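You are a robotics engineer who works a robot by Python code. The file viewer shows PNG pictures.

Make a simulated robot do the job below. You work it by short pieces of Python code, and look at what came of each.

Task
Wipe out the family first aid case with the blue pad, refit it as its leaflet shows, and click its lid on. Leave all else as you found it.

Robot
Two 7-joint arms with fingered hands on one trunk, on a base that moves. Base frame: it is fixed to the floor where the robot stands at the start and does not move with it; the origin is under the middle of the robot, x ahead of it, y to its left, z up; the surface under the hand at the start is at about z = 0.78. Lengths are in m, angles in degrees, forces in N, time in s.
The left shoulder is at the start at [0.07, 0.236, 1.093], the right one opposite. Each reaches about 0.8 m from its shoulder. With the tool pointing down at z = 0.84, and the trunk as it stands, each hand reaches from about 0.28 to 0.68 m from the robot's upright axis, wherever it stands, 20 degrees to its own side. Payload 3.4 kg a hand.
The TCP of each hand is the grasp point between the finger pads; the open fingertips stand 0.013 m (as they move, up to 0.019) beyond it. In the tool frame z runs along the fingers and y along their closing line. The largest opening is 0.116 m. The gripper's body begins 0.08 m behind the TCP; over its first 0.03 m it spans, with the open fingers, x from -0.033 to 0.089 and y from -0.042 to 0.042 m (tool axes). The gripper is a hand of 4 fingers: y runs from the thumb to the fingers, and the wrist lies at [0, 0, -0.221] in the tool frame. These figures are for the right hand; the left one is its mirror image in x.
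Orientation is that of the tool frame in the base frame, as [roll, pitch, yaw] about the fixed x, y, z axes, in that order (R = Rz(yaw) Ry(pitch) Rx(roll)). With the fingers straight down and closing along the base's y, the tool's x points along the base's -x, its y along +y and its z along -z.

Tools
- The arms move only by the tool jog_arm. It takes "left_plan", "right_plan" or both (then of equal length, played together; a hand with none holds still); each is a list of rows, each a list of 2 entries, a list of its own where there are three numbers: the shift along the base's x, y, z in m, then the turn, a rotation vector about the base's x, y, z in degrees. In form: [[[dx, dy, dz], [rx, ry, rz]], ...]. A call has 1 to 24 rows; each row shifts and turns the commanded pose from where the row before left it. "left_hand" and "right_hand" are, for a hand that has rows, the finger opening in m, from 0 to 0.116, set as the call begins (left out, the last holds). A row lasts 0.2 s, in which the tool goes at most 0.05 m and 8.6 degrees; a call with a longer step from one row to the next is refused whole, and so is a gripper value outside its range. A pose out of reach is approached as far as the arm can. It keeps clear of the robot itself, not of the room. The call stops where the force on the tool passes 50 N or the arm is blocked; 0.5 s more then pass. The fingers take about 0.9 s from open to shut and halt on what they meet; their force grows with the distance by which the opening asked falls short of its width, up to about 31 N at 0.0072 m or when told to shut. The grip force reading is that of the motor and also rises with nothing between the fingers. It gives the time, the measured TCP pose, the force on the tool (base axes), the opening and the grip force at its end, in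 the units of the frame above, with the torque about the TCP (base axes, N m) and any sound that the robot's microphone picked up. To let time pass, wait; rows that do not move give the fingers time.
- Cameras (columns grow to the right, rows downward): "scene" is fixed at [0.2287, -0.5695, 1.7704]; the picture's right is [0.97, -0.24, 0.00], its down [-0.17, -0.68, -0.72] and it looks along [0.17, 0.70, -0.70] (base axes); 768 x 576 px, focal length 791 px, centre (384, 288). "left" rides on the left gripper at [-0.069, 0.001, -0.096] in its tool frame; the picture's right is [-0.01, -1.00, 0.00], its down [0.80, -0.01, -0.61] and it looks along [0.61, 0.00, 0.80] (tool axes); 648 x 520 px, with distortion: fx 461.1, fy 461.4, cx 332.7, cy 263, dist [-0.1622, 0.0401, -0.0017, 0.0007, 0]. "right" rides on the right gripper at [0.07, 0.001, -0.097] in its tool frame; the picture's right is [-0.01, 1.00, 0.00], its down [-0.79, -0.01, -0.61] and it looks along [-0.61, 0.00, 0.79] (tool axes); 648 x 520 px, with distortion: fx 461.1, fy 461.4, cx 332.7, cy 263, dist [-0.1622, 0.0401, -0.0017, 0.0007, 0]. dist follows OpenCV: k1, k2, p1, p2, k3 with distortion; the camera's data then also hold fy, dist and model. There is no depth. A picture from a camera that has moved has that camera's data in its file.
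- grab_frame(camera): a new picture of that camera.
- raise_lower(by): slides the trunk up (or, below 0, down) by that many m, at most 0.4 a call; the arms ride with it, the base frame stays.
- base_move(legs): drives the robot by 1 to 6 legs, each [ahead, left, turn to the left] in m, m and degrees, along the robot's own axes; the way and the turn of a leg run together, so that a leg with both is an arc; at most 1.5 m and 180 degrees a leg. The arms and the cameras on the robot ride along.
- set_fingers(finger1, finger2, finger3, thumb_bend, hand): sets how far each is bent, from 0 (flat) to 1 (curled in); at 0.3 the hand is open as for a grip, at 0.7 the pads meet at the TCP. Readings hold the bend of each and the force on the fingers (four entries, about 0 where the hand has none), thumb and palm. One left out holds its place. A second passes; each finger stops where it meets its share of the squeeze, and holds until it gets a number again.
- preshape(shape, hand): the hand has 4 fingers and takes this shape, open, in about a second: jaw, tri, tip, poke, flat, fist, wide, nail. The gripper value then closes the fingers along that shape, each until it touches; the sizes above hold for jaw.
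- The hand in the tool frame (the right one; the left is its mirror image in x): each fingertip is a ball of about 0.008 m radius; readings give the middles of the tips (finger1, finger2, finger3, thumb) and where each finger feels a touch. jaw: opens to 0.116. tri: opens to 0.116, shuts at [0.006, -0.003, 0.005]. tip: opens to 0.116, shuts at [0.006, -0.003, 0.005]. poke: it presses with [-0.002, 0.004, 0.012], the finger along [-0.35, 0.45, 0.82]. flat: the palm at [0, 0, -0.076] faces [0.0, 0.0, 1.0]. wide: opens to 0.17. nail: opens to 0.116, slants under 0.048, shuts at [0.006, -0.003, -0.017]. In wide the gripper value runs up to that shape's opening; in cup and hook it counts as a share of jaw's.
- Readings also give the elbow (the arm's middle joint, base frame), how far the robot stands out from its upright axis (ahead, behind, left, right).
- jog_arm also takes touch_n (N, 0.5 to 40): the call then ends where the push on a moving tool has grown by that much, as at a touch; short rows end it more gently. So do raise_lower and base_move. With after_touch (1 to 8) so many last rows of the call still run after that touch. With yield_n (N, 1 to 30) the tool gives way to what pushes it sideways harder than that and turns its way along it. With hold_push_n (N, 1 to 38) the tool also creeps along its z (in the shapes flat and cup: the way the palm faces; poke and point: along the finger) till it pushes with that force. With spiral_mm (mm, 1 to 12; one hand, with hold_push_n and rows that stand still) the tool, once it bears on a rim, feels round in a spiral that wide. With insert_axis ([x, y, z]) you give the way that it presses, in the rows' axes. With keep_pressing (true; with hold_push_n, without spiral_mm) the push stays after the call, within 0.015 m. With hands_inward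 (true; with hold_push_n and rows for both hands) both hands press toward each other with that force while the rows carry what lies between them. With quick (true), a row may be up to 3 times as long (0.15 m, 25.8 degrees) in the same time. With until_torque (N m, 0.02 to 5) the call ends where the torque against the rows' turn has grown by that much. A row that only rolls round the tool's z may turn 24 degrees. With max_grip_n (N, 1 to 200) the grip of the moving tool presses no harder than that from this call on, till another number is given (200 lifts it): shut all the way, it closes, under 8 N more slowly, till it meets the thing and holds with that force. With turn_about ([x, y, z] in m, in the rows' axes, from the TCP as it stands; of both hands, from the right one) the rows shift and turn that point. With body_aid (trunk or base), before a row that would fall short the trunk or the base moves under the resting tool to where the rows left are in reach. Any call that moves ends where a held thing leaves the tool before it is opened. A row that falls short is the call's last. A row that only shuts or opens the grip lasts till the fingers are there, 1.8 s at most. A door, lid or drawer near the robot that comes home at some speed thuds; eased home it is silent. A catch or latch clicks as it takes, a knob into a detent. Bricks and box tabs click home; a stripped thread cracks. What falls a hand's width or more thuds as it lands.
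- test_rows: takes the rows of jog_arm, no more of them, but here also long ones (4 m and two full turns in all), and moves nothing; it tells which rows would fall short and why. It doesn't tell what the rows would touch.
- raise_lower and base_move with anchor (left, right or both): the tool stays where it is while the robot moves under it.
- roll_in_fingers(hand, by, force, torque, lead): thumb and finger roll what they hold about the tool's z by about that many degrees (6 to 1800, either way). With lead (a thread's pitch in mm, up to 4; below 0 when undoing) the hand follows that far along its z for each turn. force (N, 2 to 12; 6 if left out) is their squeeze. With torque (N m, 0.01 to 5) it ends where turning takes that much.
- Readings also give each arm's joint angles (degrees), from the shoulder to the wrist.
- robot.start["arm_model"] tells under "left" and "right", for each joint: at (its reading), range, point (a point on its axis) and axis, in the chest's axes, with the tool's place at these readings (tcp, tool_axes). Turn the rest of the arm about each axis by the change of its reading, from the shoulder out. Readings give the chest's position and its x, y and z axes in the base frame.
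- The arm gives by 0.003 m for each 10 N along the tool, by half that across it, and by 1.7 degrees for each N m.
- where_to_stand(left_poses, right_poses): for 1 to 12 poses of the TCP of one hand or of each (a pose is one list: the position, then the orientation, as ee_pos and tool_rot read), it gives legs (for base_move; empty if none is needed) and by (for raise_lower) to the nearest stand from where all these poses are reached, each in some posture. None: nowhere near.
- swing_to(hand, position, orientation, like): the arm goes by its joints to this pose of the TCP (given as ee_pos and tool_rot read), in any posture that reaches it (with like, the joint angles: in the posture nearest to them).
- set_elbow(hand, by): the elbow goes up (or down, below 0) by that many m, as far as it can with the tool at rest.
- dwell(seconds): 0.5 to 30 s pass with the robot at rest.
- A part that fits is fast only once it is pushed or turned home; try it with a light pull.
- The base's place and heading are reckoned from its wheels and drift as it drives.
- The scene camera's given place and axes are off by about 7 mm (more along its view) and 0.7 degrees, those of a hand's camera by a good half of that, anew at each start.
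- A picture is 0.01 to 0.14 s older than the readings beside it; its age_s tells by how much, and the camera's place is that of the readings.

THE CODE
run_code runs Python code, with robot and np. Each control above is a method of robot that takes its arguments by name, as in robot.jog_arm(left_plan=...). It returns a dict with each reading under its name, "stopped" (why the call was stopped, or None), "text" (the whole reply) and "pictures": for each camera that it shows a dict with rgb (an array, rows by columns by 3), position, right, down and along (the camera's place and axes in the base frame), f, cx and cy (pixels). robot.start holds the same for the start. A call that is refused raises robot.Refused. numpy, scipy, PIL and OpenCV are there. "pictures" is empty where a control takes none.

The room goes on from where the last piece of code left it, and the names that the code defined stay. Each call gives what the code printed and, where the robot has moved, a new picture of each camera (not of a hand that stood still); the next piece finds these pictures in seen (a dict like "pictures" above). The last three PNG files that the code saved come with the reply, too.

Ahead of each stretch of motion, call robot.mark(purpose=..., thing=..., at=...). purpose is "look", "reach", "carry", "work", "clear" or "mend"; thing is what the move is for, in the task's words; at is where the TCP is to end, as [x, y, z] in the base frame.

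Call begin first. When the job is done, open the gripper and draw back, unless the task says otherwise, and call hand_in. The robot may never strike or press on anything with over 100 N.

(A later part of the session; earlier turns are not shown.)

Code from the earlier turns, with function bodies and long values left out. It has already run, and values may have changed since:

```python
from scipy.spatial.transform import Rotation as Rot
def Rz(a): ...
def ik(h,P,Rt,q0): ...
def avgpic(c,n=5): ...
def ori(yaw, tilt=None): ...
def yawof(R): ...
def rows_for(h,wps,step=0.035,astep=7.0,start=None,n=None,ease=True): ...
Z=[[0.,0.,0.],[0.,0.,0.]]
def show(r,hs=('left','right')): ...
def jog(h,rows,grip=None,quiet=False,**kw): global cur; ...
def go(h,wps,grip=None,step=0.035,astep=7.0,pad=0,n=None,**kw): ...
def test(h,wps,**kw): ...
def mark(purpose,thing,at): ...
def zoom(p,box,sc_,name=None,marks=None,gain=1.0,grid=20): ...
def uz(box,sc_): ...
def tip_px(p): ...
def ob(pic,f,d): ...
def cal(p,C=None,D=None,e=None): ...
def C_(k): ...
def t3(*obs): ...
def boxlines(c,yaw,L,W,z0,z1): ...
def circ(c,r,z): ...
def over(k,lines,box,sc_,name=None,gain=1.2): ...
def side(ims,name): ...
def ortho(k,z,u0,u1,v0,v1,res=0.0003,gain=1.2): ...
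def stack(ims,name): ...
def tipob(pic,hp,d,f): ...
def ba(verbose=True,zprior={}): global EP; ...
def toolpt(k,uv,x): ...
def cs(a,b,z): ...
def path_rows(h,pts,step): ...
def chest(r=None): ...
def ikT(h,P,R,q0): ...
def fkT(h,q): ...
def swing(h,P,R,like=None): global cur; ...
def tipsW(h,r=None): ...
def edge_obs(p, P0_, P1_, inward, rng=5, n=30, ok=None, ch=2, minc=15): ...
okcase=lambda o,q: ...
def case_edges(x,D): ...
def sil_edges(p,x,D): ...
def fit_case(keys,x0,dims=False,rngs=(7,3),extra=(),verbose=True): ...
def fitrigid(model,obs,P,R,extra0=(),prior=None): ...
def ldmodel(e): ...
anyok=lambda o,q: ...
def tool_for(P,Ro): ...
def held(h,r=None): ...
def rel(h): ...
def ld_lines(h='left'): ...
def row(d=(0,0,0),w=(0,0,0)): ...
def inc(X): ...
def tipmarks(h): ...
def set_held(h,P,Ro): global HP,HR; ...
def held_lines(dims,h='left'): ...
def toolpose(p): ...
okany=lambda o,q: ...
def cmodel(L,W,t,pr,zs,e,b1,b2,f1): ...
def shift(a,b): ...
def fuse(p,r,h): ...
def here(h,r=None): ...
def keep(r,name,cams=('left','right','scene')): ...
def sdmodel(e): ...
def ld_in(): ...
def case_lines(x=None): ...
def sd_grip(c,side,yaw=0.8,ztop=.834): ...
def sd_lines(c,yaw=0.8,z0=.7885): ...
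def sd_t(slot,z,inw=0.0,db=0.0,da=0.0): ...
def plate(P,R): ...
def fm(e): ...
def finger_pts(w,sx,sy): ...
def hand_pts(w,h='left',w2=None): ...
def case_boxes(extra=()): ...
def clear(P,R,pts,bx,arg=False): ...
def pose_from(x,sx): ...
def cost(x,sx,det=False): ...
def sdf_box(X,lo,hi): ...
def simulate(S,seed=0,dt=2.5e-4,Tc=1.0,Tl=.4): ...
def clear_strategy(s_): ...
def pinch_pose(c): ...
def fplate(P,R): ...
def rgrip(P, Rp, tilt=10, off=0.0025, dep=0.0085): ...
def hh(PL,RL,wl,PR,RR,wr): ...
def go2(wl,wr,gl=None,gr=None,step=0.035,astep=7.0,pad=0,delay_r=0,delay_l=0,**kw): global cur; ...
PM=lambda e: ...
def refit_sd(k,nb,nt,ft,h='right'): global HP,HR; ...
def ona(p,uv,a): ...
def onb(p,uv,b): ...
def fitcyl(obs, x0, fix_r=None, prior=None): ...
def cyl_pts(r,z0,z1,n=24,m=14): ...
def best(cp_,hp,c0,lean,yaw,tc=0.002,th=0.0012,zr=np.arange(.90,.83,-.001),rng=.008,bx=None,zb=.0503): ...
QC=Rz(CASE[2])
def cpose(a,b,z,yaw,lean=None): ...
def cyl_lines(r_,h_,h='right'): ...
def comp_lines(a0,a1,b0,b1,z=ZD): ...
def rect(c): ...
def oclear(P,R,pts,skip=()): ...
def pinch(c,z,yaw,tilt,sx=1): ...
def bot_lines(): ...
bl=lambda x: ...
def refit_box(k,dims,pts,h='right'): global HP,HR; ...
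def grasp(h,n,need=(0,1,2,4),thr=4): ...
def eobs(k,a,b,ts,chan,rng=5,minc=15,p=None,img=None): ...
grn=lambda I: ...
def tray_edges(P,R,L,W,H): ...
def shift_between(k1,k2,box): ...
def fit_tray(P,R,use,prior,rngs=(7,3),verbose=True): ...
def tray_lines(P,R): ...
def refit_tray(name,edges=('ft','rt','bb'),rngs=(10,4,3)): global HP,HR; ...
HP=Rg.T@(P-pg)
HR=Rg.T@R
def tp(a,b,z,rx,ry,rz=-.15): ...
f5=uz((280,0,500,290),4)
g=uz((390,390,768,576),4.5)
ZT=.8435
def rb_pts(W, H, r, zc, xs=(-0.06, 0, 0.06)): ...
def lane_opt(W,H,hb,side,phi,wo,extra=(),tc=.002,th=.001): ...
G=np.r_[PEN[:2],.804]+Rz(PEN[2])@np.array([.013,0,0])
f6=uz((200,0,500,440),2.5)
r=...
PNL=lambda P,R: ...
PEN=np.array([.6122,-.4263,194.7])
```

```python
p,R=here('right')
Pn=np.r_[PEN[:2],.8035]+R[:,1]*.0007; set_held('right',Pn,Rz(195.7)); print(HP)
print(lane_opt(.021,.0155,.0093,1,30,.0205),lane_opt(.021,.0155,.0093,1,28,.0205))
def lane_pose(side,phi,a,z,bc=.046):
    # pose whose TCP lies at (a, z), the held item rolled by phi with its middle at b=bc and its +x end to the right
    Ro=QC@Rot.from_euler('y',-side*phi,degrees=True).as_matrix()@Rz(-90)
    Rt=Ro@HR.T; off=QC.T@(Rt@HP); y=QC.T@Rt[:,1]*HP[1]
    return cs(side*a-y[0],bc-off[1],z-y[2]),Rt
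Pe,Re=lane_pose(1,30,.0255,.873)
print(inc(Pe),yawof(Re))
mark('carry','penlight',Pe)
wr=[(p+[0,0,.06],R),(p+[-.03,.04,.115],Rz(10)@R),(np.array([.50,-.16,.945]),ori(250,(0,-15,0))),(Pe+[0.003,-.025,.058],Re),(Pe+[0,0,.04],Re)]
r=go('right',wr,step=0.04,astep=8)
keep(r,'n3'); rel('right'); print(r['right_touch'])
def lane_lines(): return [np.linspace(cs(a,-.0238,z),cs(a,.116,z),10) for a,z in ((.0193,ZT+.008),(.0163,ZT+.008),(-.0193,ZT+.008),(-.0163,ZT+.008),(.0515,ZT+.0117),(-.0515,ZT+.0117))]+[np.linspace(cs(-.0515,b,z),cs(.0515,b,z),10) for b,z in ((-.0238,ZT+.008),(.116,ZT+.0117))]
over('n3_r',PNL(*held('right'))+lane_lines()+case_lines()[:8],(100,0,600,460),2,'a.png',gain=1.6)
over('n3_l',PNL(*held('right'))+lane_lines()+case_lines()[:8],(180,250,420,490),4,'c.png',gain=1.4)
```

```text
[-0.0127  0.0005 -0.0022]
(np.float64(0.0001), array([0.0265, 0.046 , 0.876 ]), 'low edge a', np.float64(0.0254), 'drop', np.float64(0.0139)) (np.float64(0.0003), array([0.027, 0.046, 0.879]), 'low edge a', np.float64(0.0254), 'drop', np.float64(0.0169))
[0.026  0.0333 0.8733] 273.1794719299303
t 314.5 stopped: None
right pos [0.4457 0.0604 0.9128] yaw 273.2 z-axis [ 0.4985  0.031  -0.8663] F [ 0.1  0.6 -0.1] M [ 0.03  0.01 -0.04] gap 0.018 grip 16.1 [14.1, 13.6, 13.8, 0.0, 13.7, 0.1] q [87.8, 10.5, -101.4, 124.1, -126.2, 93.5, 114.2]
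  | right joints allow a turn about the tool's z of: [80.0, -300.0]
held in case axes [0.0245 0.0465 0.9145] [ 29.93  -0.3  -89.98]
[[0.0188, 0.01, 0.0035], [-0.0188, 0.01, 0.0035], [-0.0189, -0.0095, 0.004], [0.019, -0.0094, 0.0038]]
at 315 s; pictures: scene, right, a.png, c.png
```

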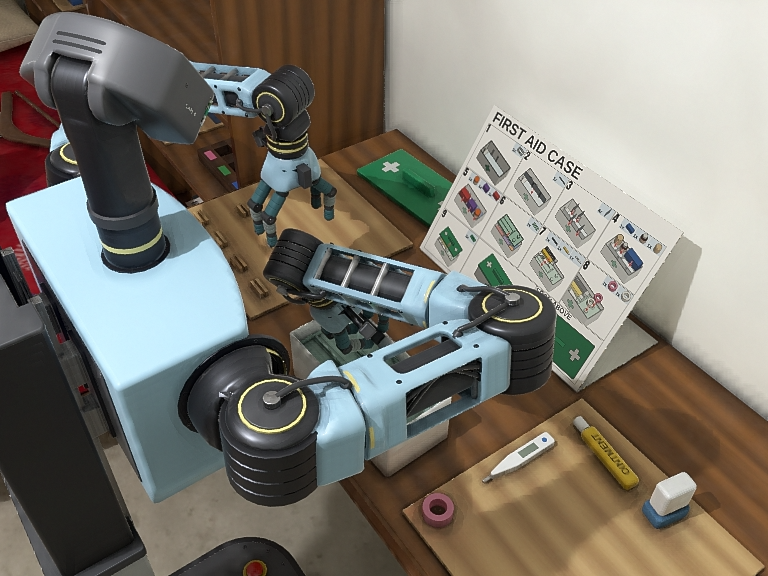

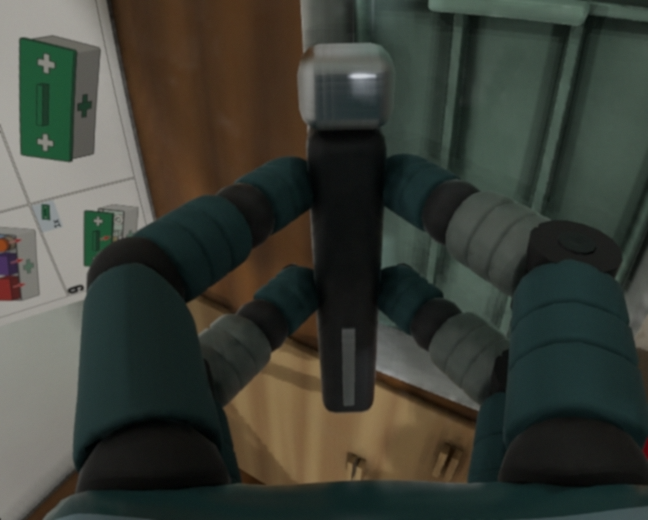

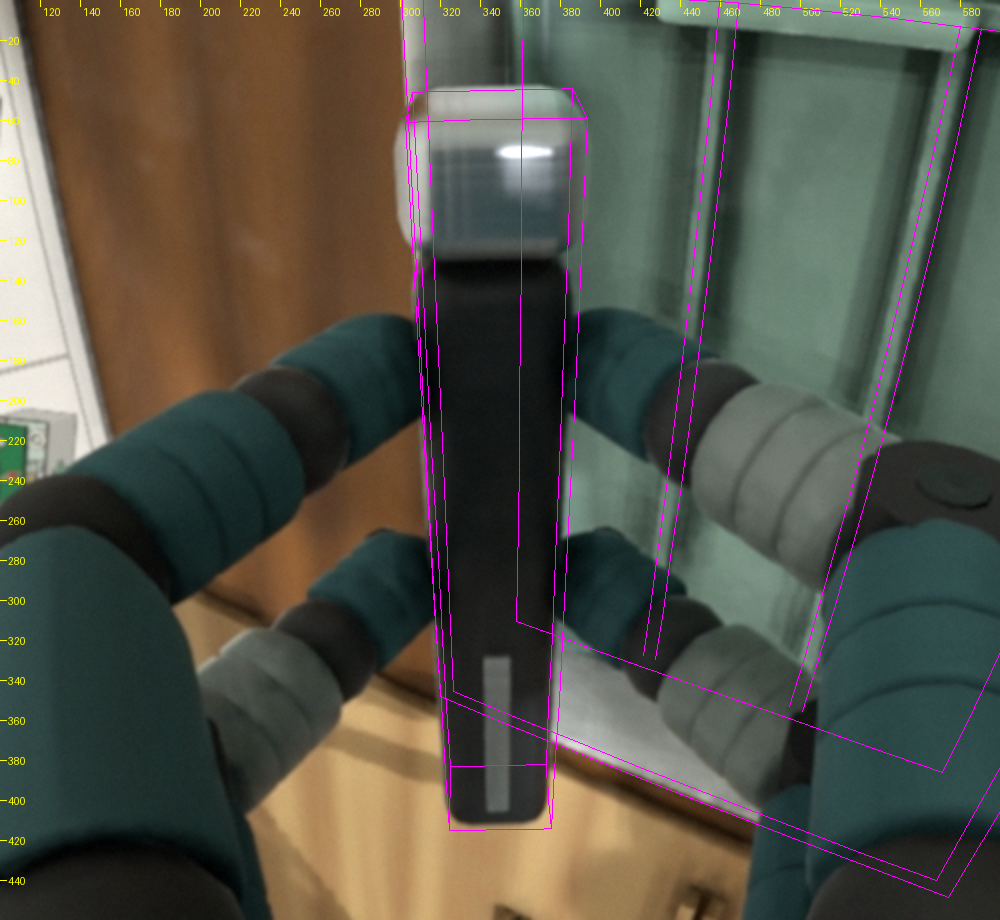

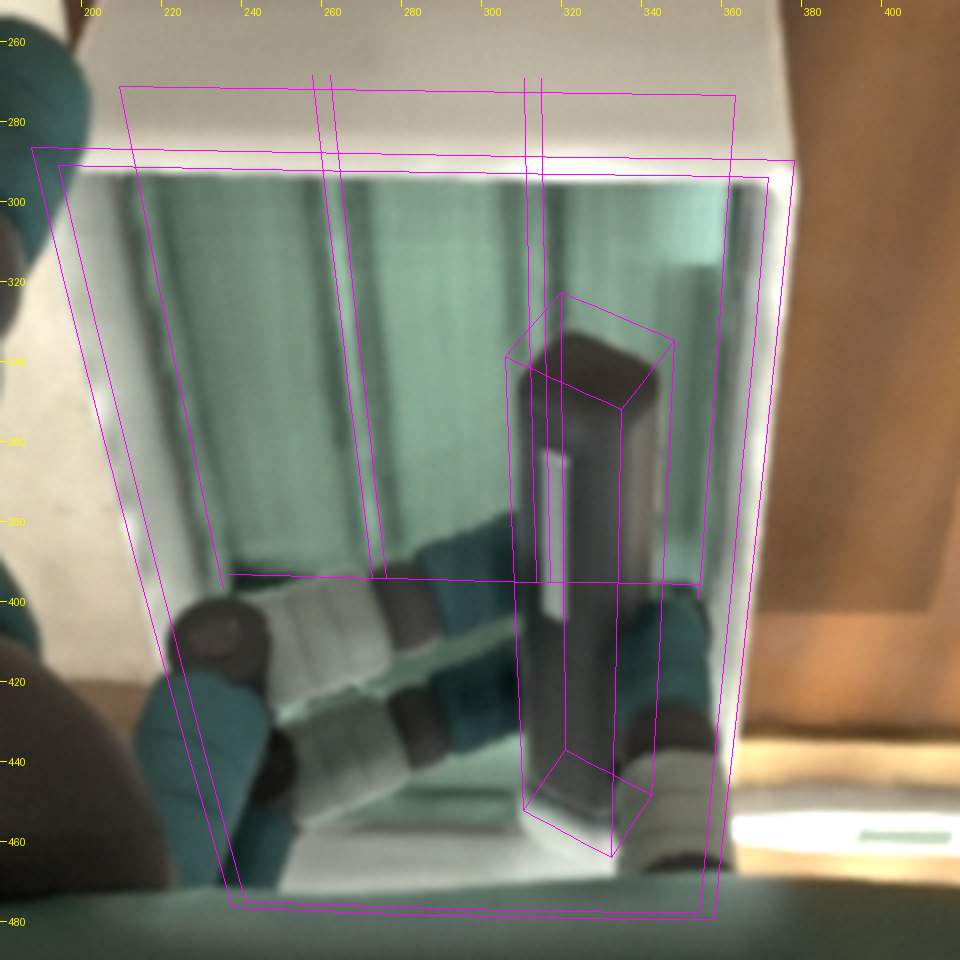

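```python
Pe,Re=lane_pose(1,30,.0262,.875,.047)
r=go('right',[(Pe,Re)],step=0.012,touch_n=3)
keep(r,'n4'); rel('right'); print(inc(here('right')[0]),inc(Pe),np.array([inc(x) for x in tipsW('right')]).round(4))
over('n4_l',PNL(*held('right'))+lane_lines(),(180,250,420,490),4,'c.png',gain=1.4)
if not r['stopped'] and np.abs(here('right')[0]-Pe).max()<.002:
    mark('clear','penlight',Pe+[-.015,0,.05])
    r=jog('right',[Z]*3,grip=0.027)
    keep(r,'n5')
    over('n5_l',lane_lines(),(180,250,420,490),4,'b.png',gain=1.4)
```

```text
t 316.5 stopped: None
right pos [0.4455 0.0606 0.8745] yaw 273.2 z-axis [ 0.5021  0.0371 -0.864 ] F [ 0.7 -0.3 -0.5] M [-0.01 -0.02  0.02] gap 0.0181 grip 15.8 [14.7, 13.4, 14.2, 0.0, 13.7, 0.0] q [85.2, 9.3, -107.6, 121.9, -131.9, 89.6, 116.8]
  | right joints allow a turn about the tool's z of: [80.0, -260.0]
held in case axes [0.0243 0.0466 0.8763] [ 30.19   0.1  -90.  ]
[0.0257 0.0339 0.8745] [0.0267 0.0343 0.8753] [[0.0147 0.0159 0.8636]
 [0.0147 0.0532 0.8638]
 [0.041  0.0522 0.8787]
 [0.04   0.0143 0.8795]]
t 317.9 stopped: None
right pos [0.4455 0.0606 0.8746] yaw 273.2 z-axis [ 0.5021  0.0371 -0.864 ] F [ 0.2 -0.3 -0.1] M [0.02 0.02 0.01] gap 0.0265 grip 0.1 [0.0, 0.0, 0.1, 0.0, 0.0, 0.1] q [85.2, 9.3, -107.6, 121.9, -131.9, 89.6, 116.7]
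  | right joints allow a turn about the tool's z of: [80.0, -260.0]
at 318 s; pictures: scene, right, c.png, b.png
```

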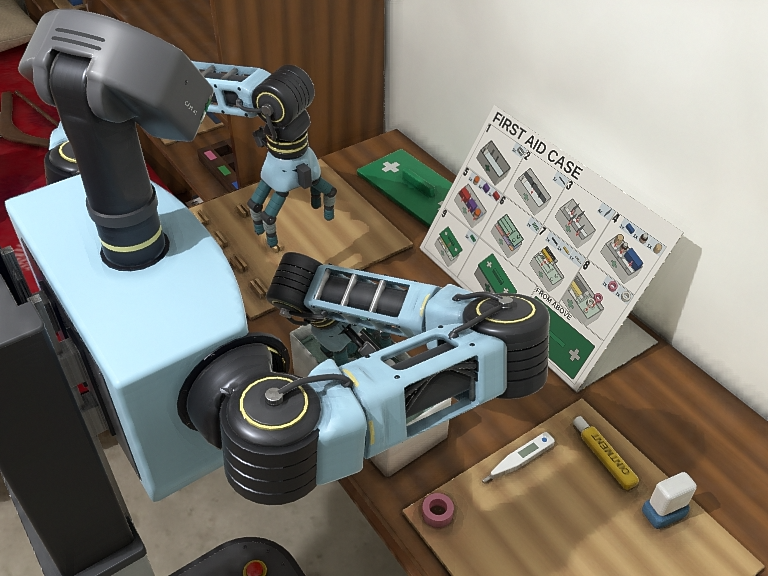

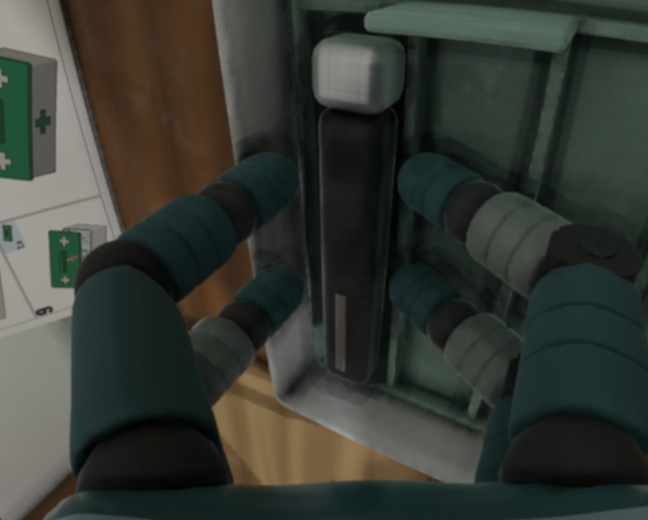

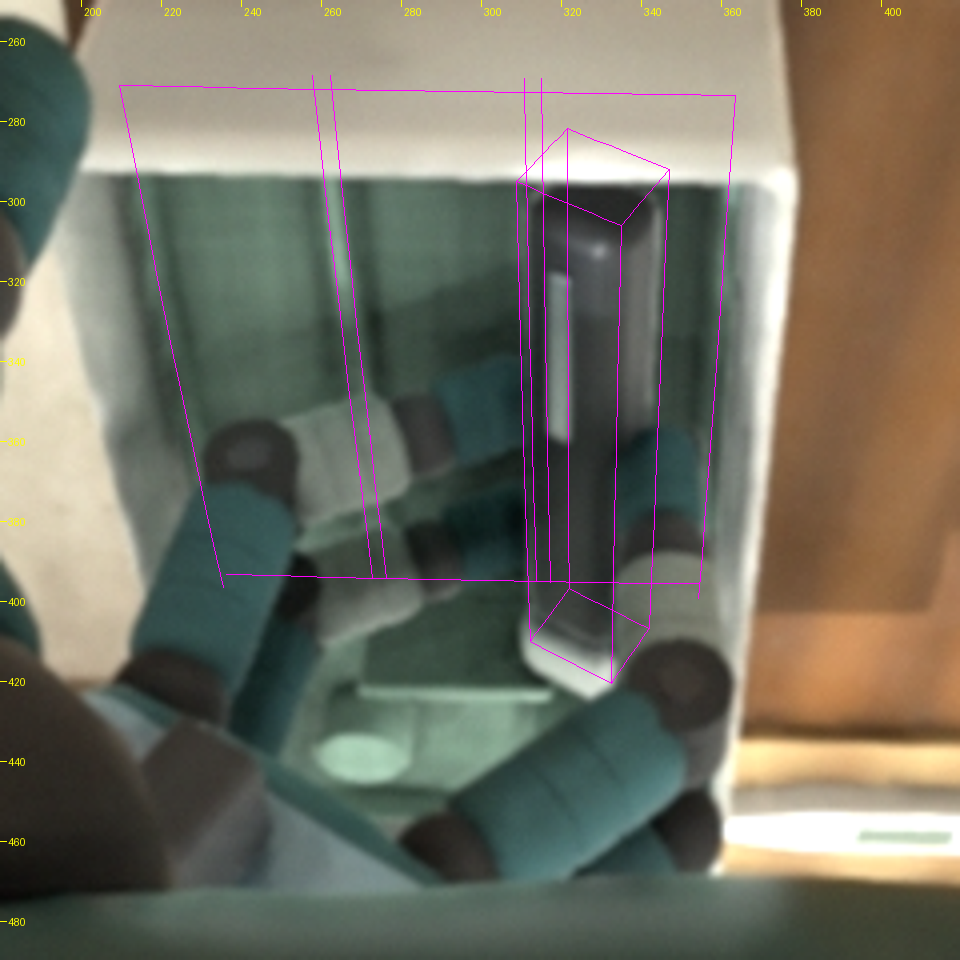

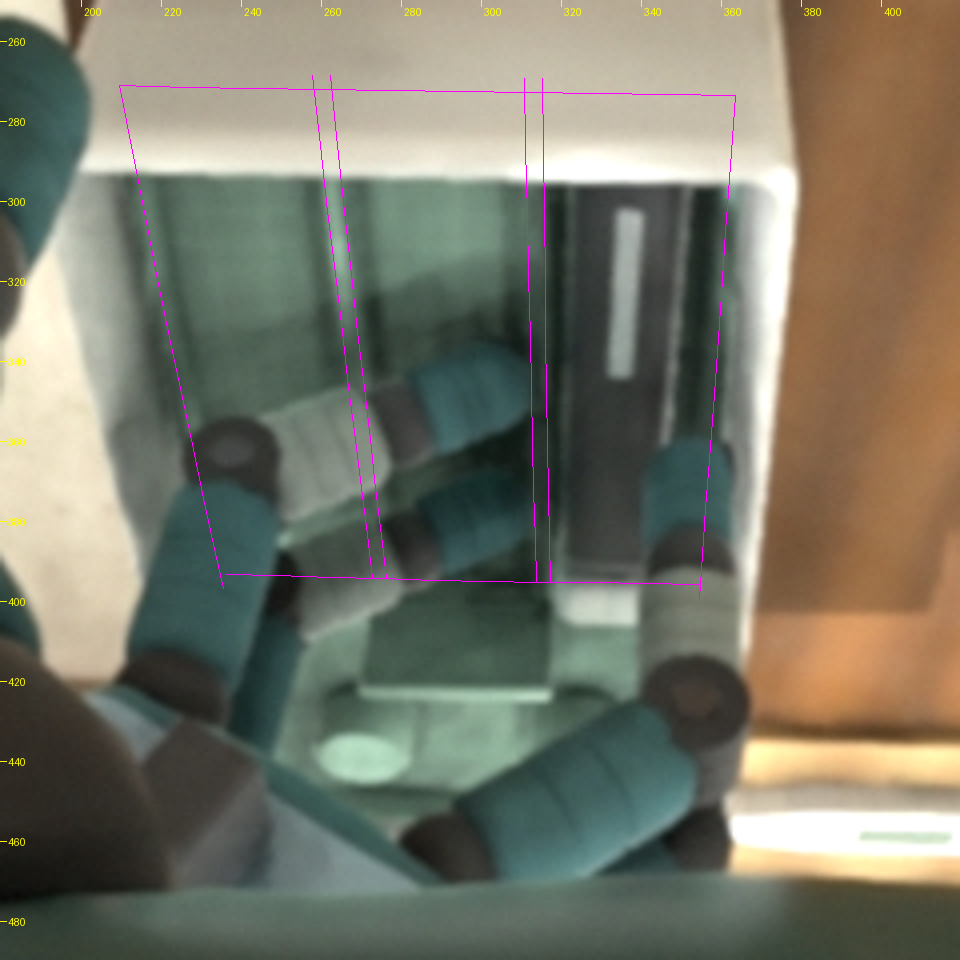

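```python
p,R=here('right')
TH=np.array([.545,-.1891,181.1])
G=np.r_[TH[:2],.8020]+Rz(TH[2])@np.array([-.017,0,0])
mark('reach','thermometer',G)
wr=[(p+QC@np.array([-.006,0,.03]),R),(p+QC@np.array([0.0,-.04,.062]),ori(262,(0,-22,0))),(np.array([.54,-.16,.915]),ori(205)),(G+[0,0,.045],ori(TH[2])),(G+[0,0,.012],ori(TH[2]))]
test('right',wr,step=0.04,astep=8)
rows=rows_for('right',wr,step=0.04,astep=8)
r=jog('right',rows[:2],quiet=True)
r=go('right',wr[1:],grip=0.038,step=0.04,astep=8)
keep(r,'o1')
def THL(P,R): 
    o=np.array([(-.065,.0107),(.010,.0107),(.051,.004),(.065,.002),(.065,-.002),(.051,-.004),(.010,-.0107),(-.065,-.0107),(-.065,.0107)])
    return [P+np.c_[o,np.full(len(o),z)]@R.T for z in (-.001,-.013)]
over('o1_r',THL(np.r_[TH[:2],.801],Rz(TH[2]))+tipmarks('right'),(200,0,500,440),2.5,'a.png',gain=1.3)
zoom(avgpic('scene',4),(270,290,470,470),5,'b.png',gain=1.2)
```

```text
15 every row is in reach
right fingertips at the last pose, as now bent (base frame): [[0.566, 0.037, 0.81], [0.602, 0.052, 0.811], [0.617, 0.013, 0.811], [0.582, -0.001, 0.81]]
t 322.8 stopped: None
right pos [ 0.5619 -0.1875  0.8155] yaw 180.9 z-axis [ 0.0022 -0.0038 -1.    ] F [-0.5 -0.  -0.1] M [-0.01  0.03  0.  ] gap 0.039 grip 0.0 [0.0, 0.0, 0.0, 0.0, 0.0, 0.0] q [71.7, 50.5, -90.5, 99.3, -104.4, 77.6, 141.1]
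  | right joints allow a turn about the tool's z of: [30.0, -310.0]
at 323 s; pictures: scene, right, a.png, b.png
```

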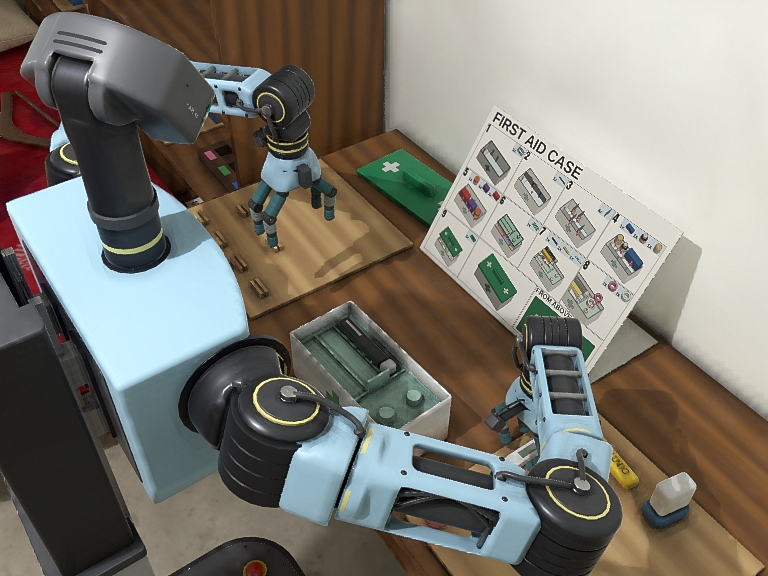

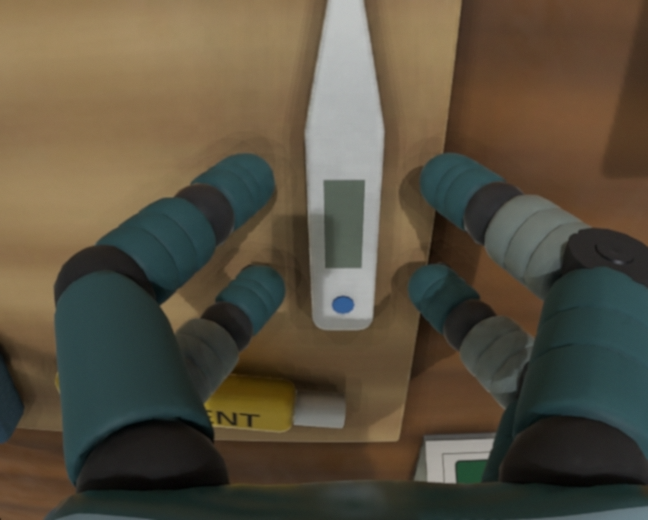

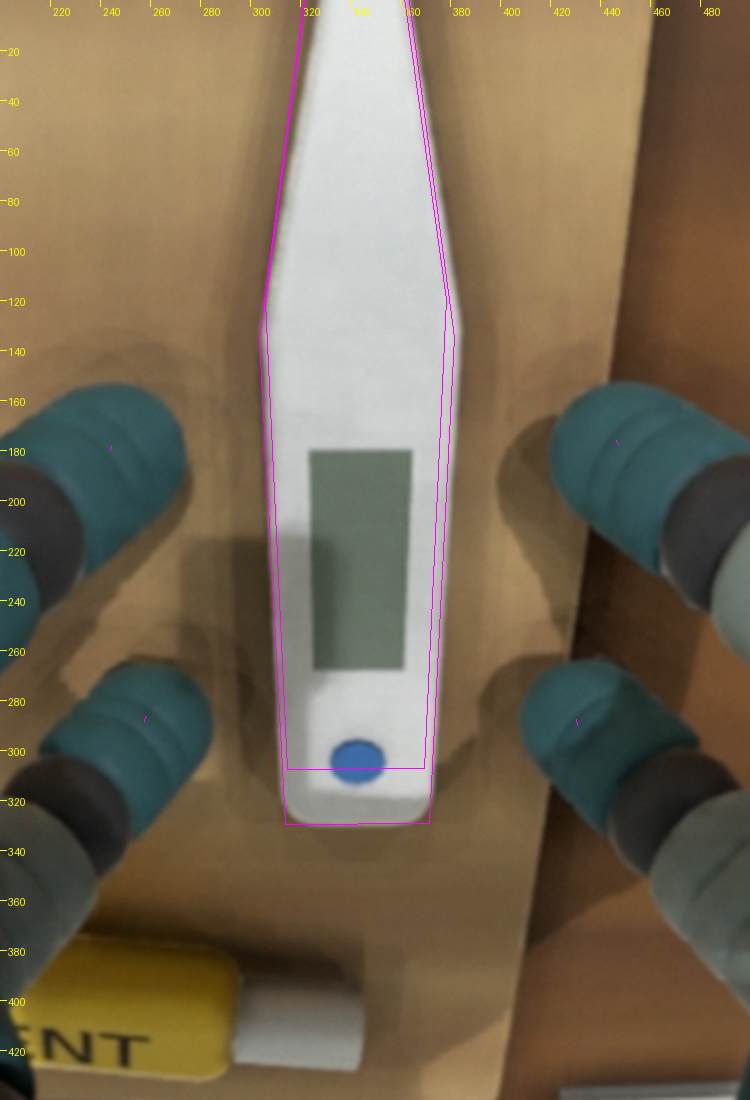

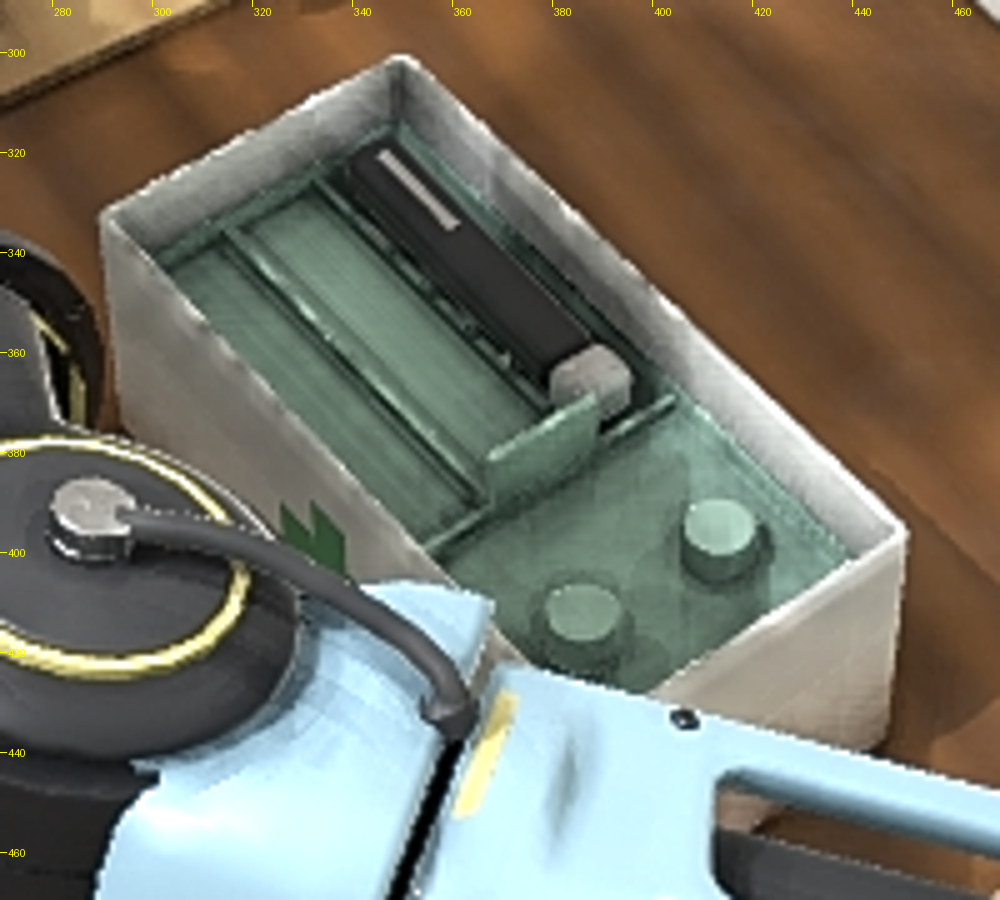

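```python
TH=np.array([.545,-.1887,181.0])
G=np.r_[TH[:2],.8018]+Rz(TH[2])@np.array([-.017,0,0])
r=go('right',[(G,ori(TH[2]))],step=0.008,quiet=True)
r=grasp('right',14,thr=6)
keep(r,'o2'); print(tipsW('right').round(4))
over('o2_r',THL(np.r_[TH[:2],.801],Rz(TH[2]))+tipmarks('right'),(200,0,500,440),2.5,'a.png',gain=1.3)
print(lane_opt(.022,.013,.009,-1,30,.0212,extra=[((.024,-.02,.84),(.046,.112,.8635))]),lane_opt(.022,.013,.009,-1,32,.0212,extra=[((.024,-.02,.84),(.046,.112,.8635))]))
```

```text
t 325.3 stopped: None
right pos [ 0.5626 -0.1875  0.8012] yaw 181.0 z-axis [-0.0062  0.0006 -1.    ] F [-0.4  0.4  0.3] M [-0.06 -0.01 -0.01] gap 0.0193 grip 14.0 [13.5, 11.8, 11.9, 0.0, 13.1, 0.0] q [70.4, 49.6, -90.9, 97.5, -104.8, 76.2, 140.3]
  | right joints allow a turn about the tool's z of: [30.0, -310.0]
[[0.0186, 0.0104, 0.0047], [-0.0194, 0.0109, 0.0039], [-0.0191, -0.0103, 0.0042], [0.0187, -0.0111, 0.0046]] [[0.0185, 0.0158, 0.0038], [-0.0191, 0.0171, 0.0038], [-0.019, -0.0161, 0.0037], [0.02, -0.0163, 0.0043]]
[[ 0.5438 -0.1721  0.7977]
 [ 0.5814 -0.1701  0.7975]
 [ 0.5819 -0.2033  0.7976]
 [ 0.5429 -0.2042  0.7972]]
(np.float64(0.0), array([-0.027,  0.046,  0.878]), 'low edge a', np.float64(-0.0253), 'drop', np.float64(0.0159)) (np.float64(0.0001), array([-0.027,  0.046,  0.877]), 'low edge a', np.float64(-0.0258), 'drop', np.float64(0.0149))
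at 325 s; pictures: scene, right, a.png
```

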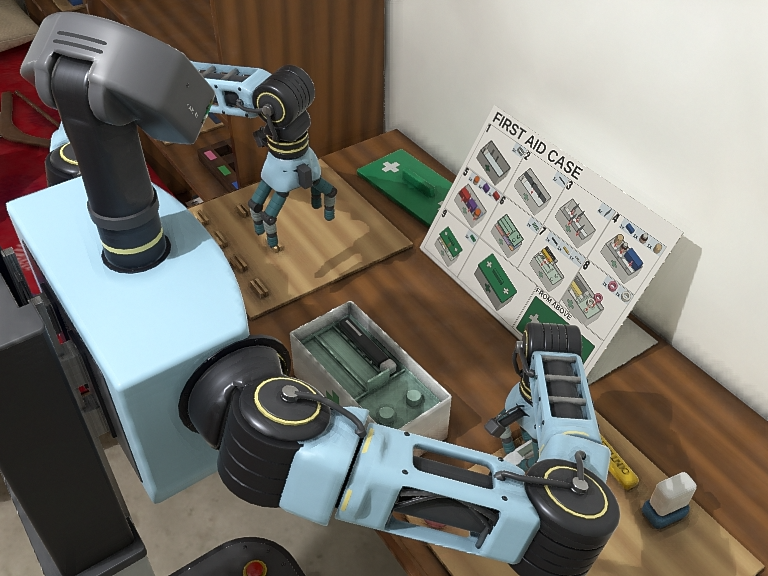

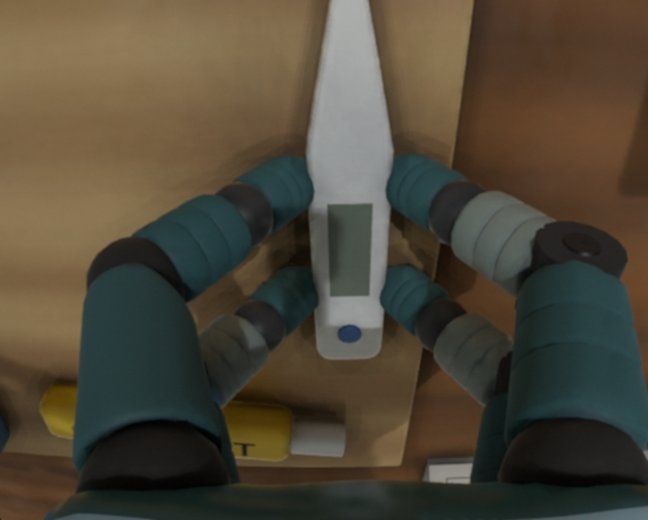

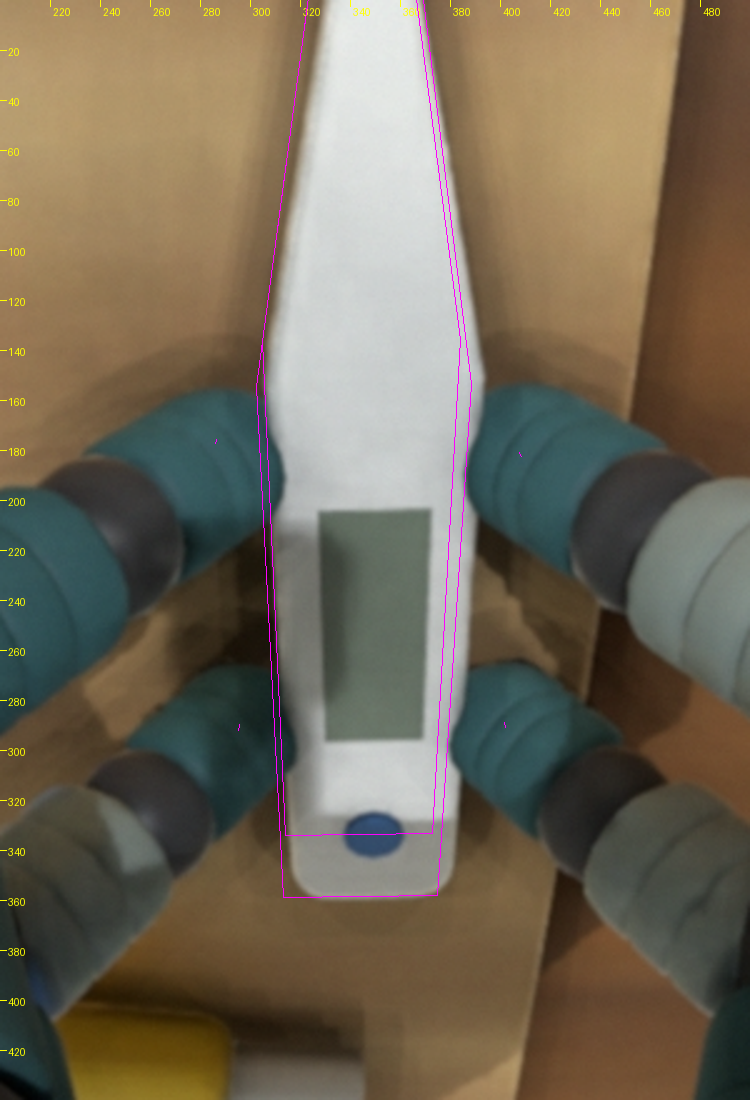

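```python
p,R=here('right')
set_held('right',np.r_[TH[:2],.801]+R[:,1]*.001,Rz(181.5)); print(HP)
Pe,Re=lane_pose(-1,32,.0268,.876,.046)
print(inc(Pe),yawof(Re))
mark('carry','thermometer',Pe)
wr=[(p+[0,0,.06],R),(p+[-.025,.025,.115],Rz(15)@R),(np.array([.45,-.04,.938]),ori(250,(0,20,0))),(Pe+[0.008,-.012,.056],Re),(Pe+[0,0,.04],Re)]
r=go('right',wr,step=0.04,astep=8)
keep(r,'o3'); rel('right'); print(r['right_touch'])
over('o3_r',THL(*held('right'))+lane_lines()+case_lines()[:8],(100,0,600,460),2,'a.png',gain=1.4)
over('o3_l',THL(*held('right'))+lane_lines()+case_lines()[:8],(160,250,400,490),4,'c.png',gain=1.3)
```

```text
[0.0176 0.0001 0.0003]
[-0.0267  0.0636  0.8759] 273.7080005519148
t 329.8 stopped: None
right pos [0.3904 0.0863 0.917 ] yaw 273.9 z-axis [-0.5255 -0.0436 -0.8497] F [ 0.1 -0.5  0. ] M [-0.01  0.04  0.03] gap 0.0193 grip 14.0 [13.4, 12.5, 12.9, 0.1, 13.1, 0.0] q [75.6, 4.7, -85.5, 85.2, -73.5, 98.7, 80.5]
  | right joints allow a turn about the tool's z of: [130.0, -250.0]
held in case axes [-0.0278  0.0457  0.917 ] [-31.77   0.03 -89.84]
[[0.0188, 0.0107, 0.0039], [-0.0192, 0.0108, 0.0039], [-0.0187, -0.0104, 0.0041], [0.0192, -0.0108, 0.0044]]
at 330 s; pictures: scene, right, a.png, c.png
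```

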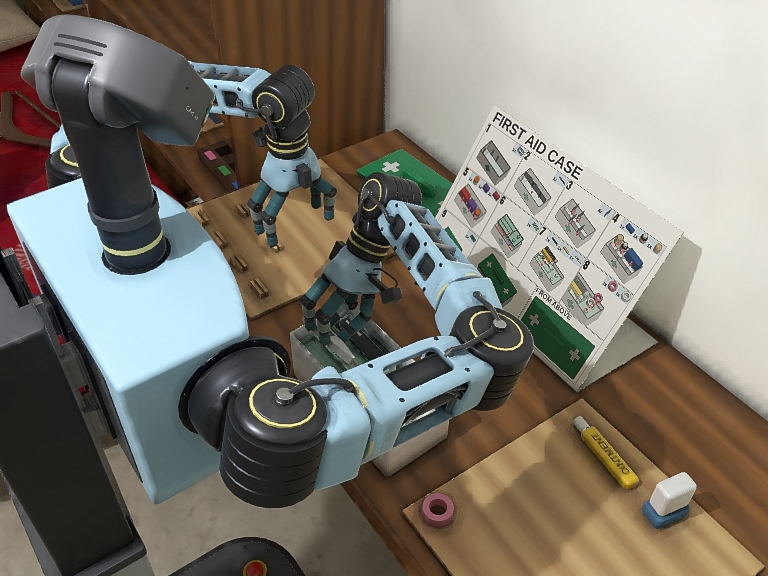

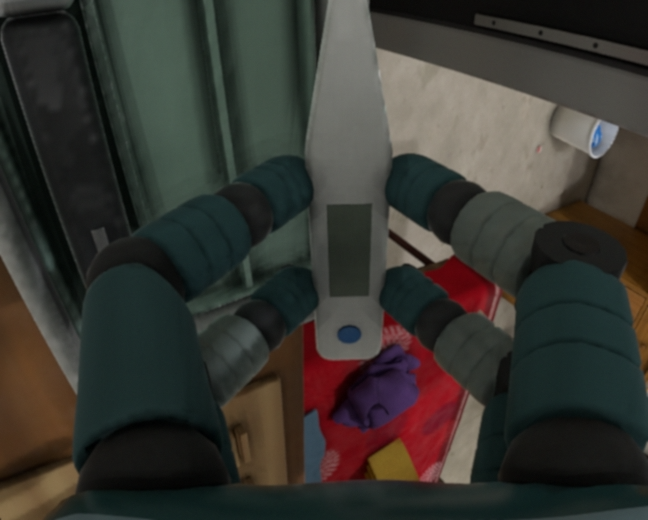

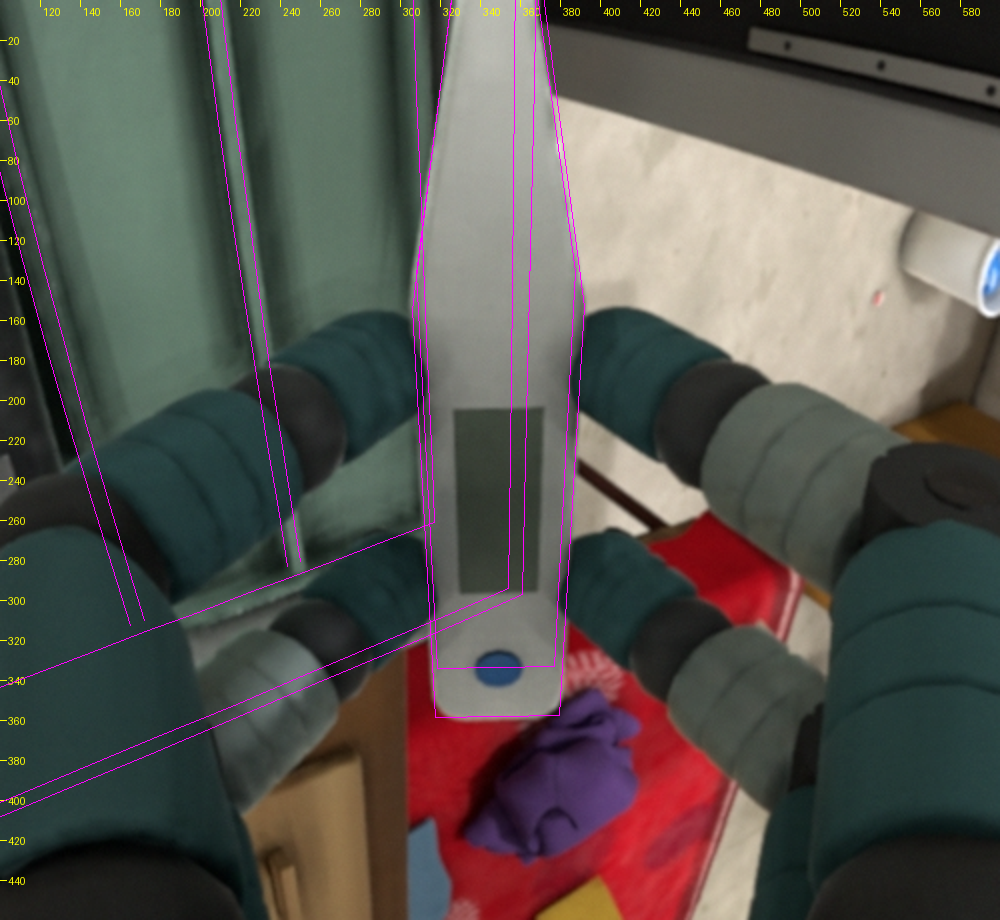

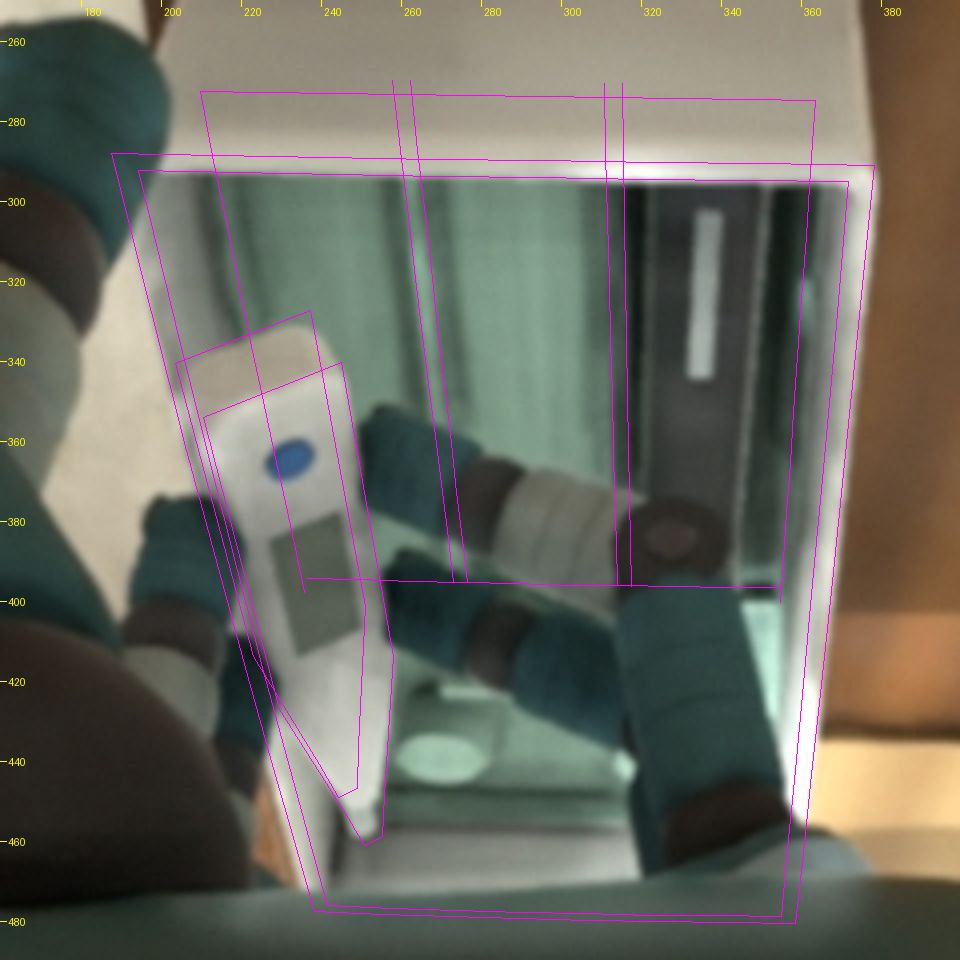

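```python
Pe,Re=lane_pose(-1,32,.0268,.8765,.0465)
r=go('right',[(Pe,Re)],step=0.012,touch_n=3)
keep(r,'o4'); rel('right'); print(inc(here('right')[0]),inc(Pe),np.array([inc(x) for x in tipsW('right')]).round(4))
over('o4_l',THL(*held('right'))+lane_lines(),(160,250,400,490),4,'c.png',gain=1.4)
if not r['stopped'] and np.abs(here('right')[0]-Pe).max()<.002:
    mark('clear','thermometer',Pe+[.015,0,.05])
    r=jog('right',[Z]*3,grip=0.0285)
    keep(r,'o5')
    over('o5_l',lane_lines(),(160,250,400,490),4,'b.png',gain=1.4)
```

```text
t 332.1 stopped: None
right pos [0.3917 0.0871 0.8768] yaw 273.5 z-axis [-0.5348 -0.04   -0.844 ] F [0.7 0.6 0.4] M [ 0.    0.   -0.01] gap 0.0182 grip 14.1 [13.4, 12.6, 13.3, 0.0, 12.7, 0.0] q [72.2, 4.1, -88.6, 82.1, -76.3, 95.7, 77.2]
  | right joints allow a turn about the tool's z of: [100.0, -250.0]
held in case axes [-0.0266  0.0464  0.8767] [-32.38   0.09 -90.21]
[-0.0262  0.0641  0.8768] [-0.0267  0.0641  0.8764] [[-0.0416  0.0457  0.8823]
 [-0.0424  0.0833  0.8827]
 [-0.0143  0.0829  0.865 ]
 [-0.0148  0.0439  0.8647]]
t 333.5 stopped: None
right pos [0.3916 0.0871 0.8768] yaw 273.6 z-axis [-0.5329 -0.0411 -0.8452] F [-0.4 -0.7  1. ] M [0.01 0.01 0.02] gap 0.0284 grip 0.0 [0.1, 0.0, 0.1, 0.0, 0.0, 0.0] q [72.2, 4.2, -88.6, 82.1, -76.4, 95.7, 77.2]
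  | right joints allow a turn about the tool's z of: [100.0, -250.0]
at 334 s; pictures: scene, right, c.png, b.png
```

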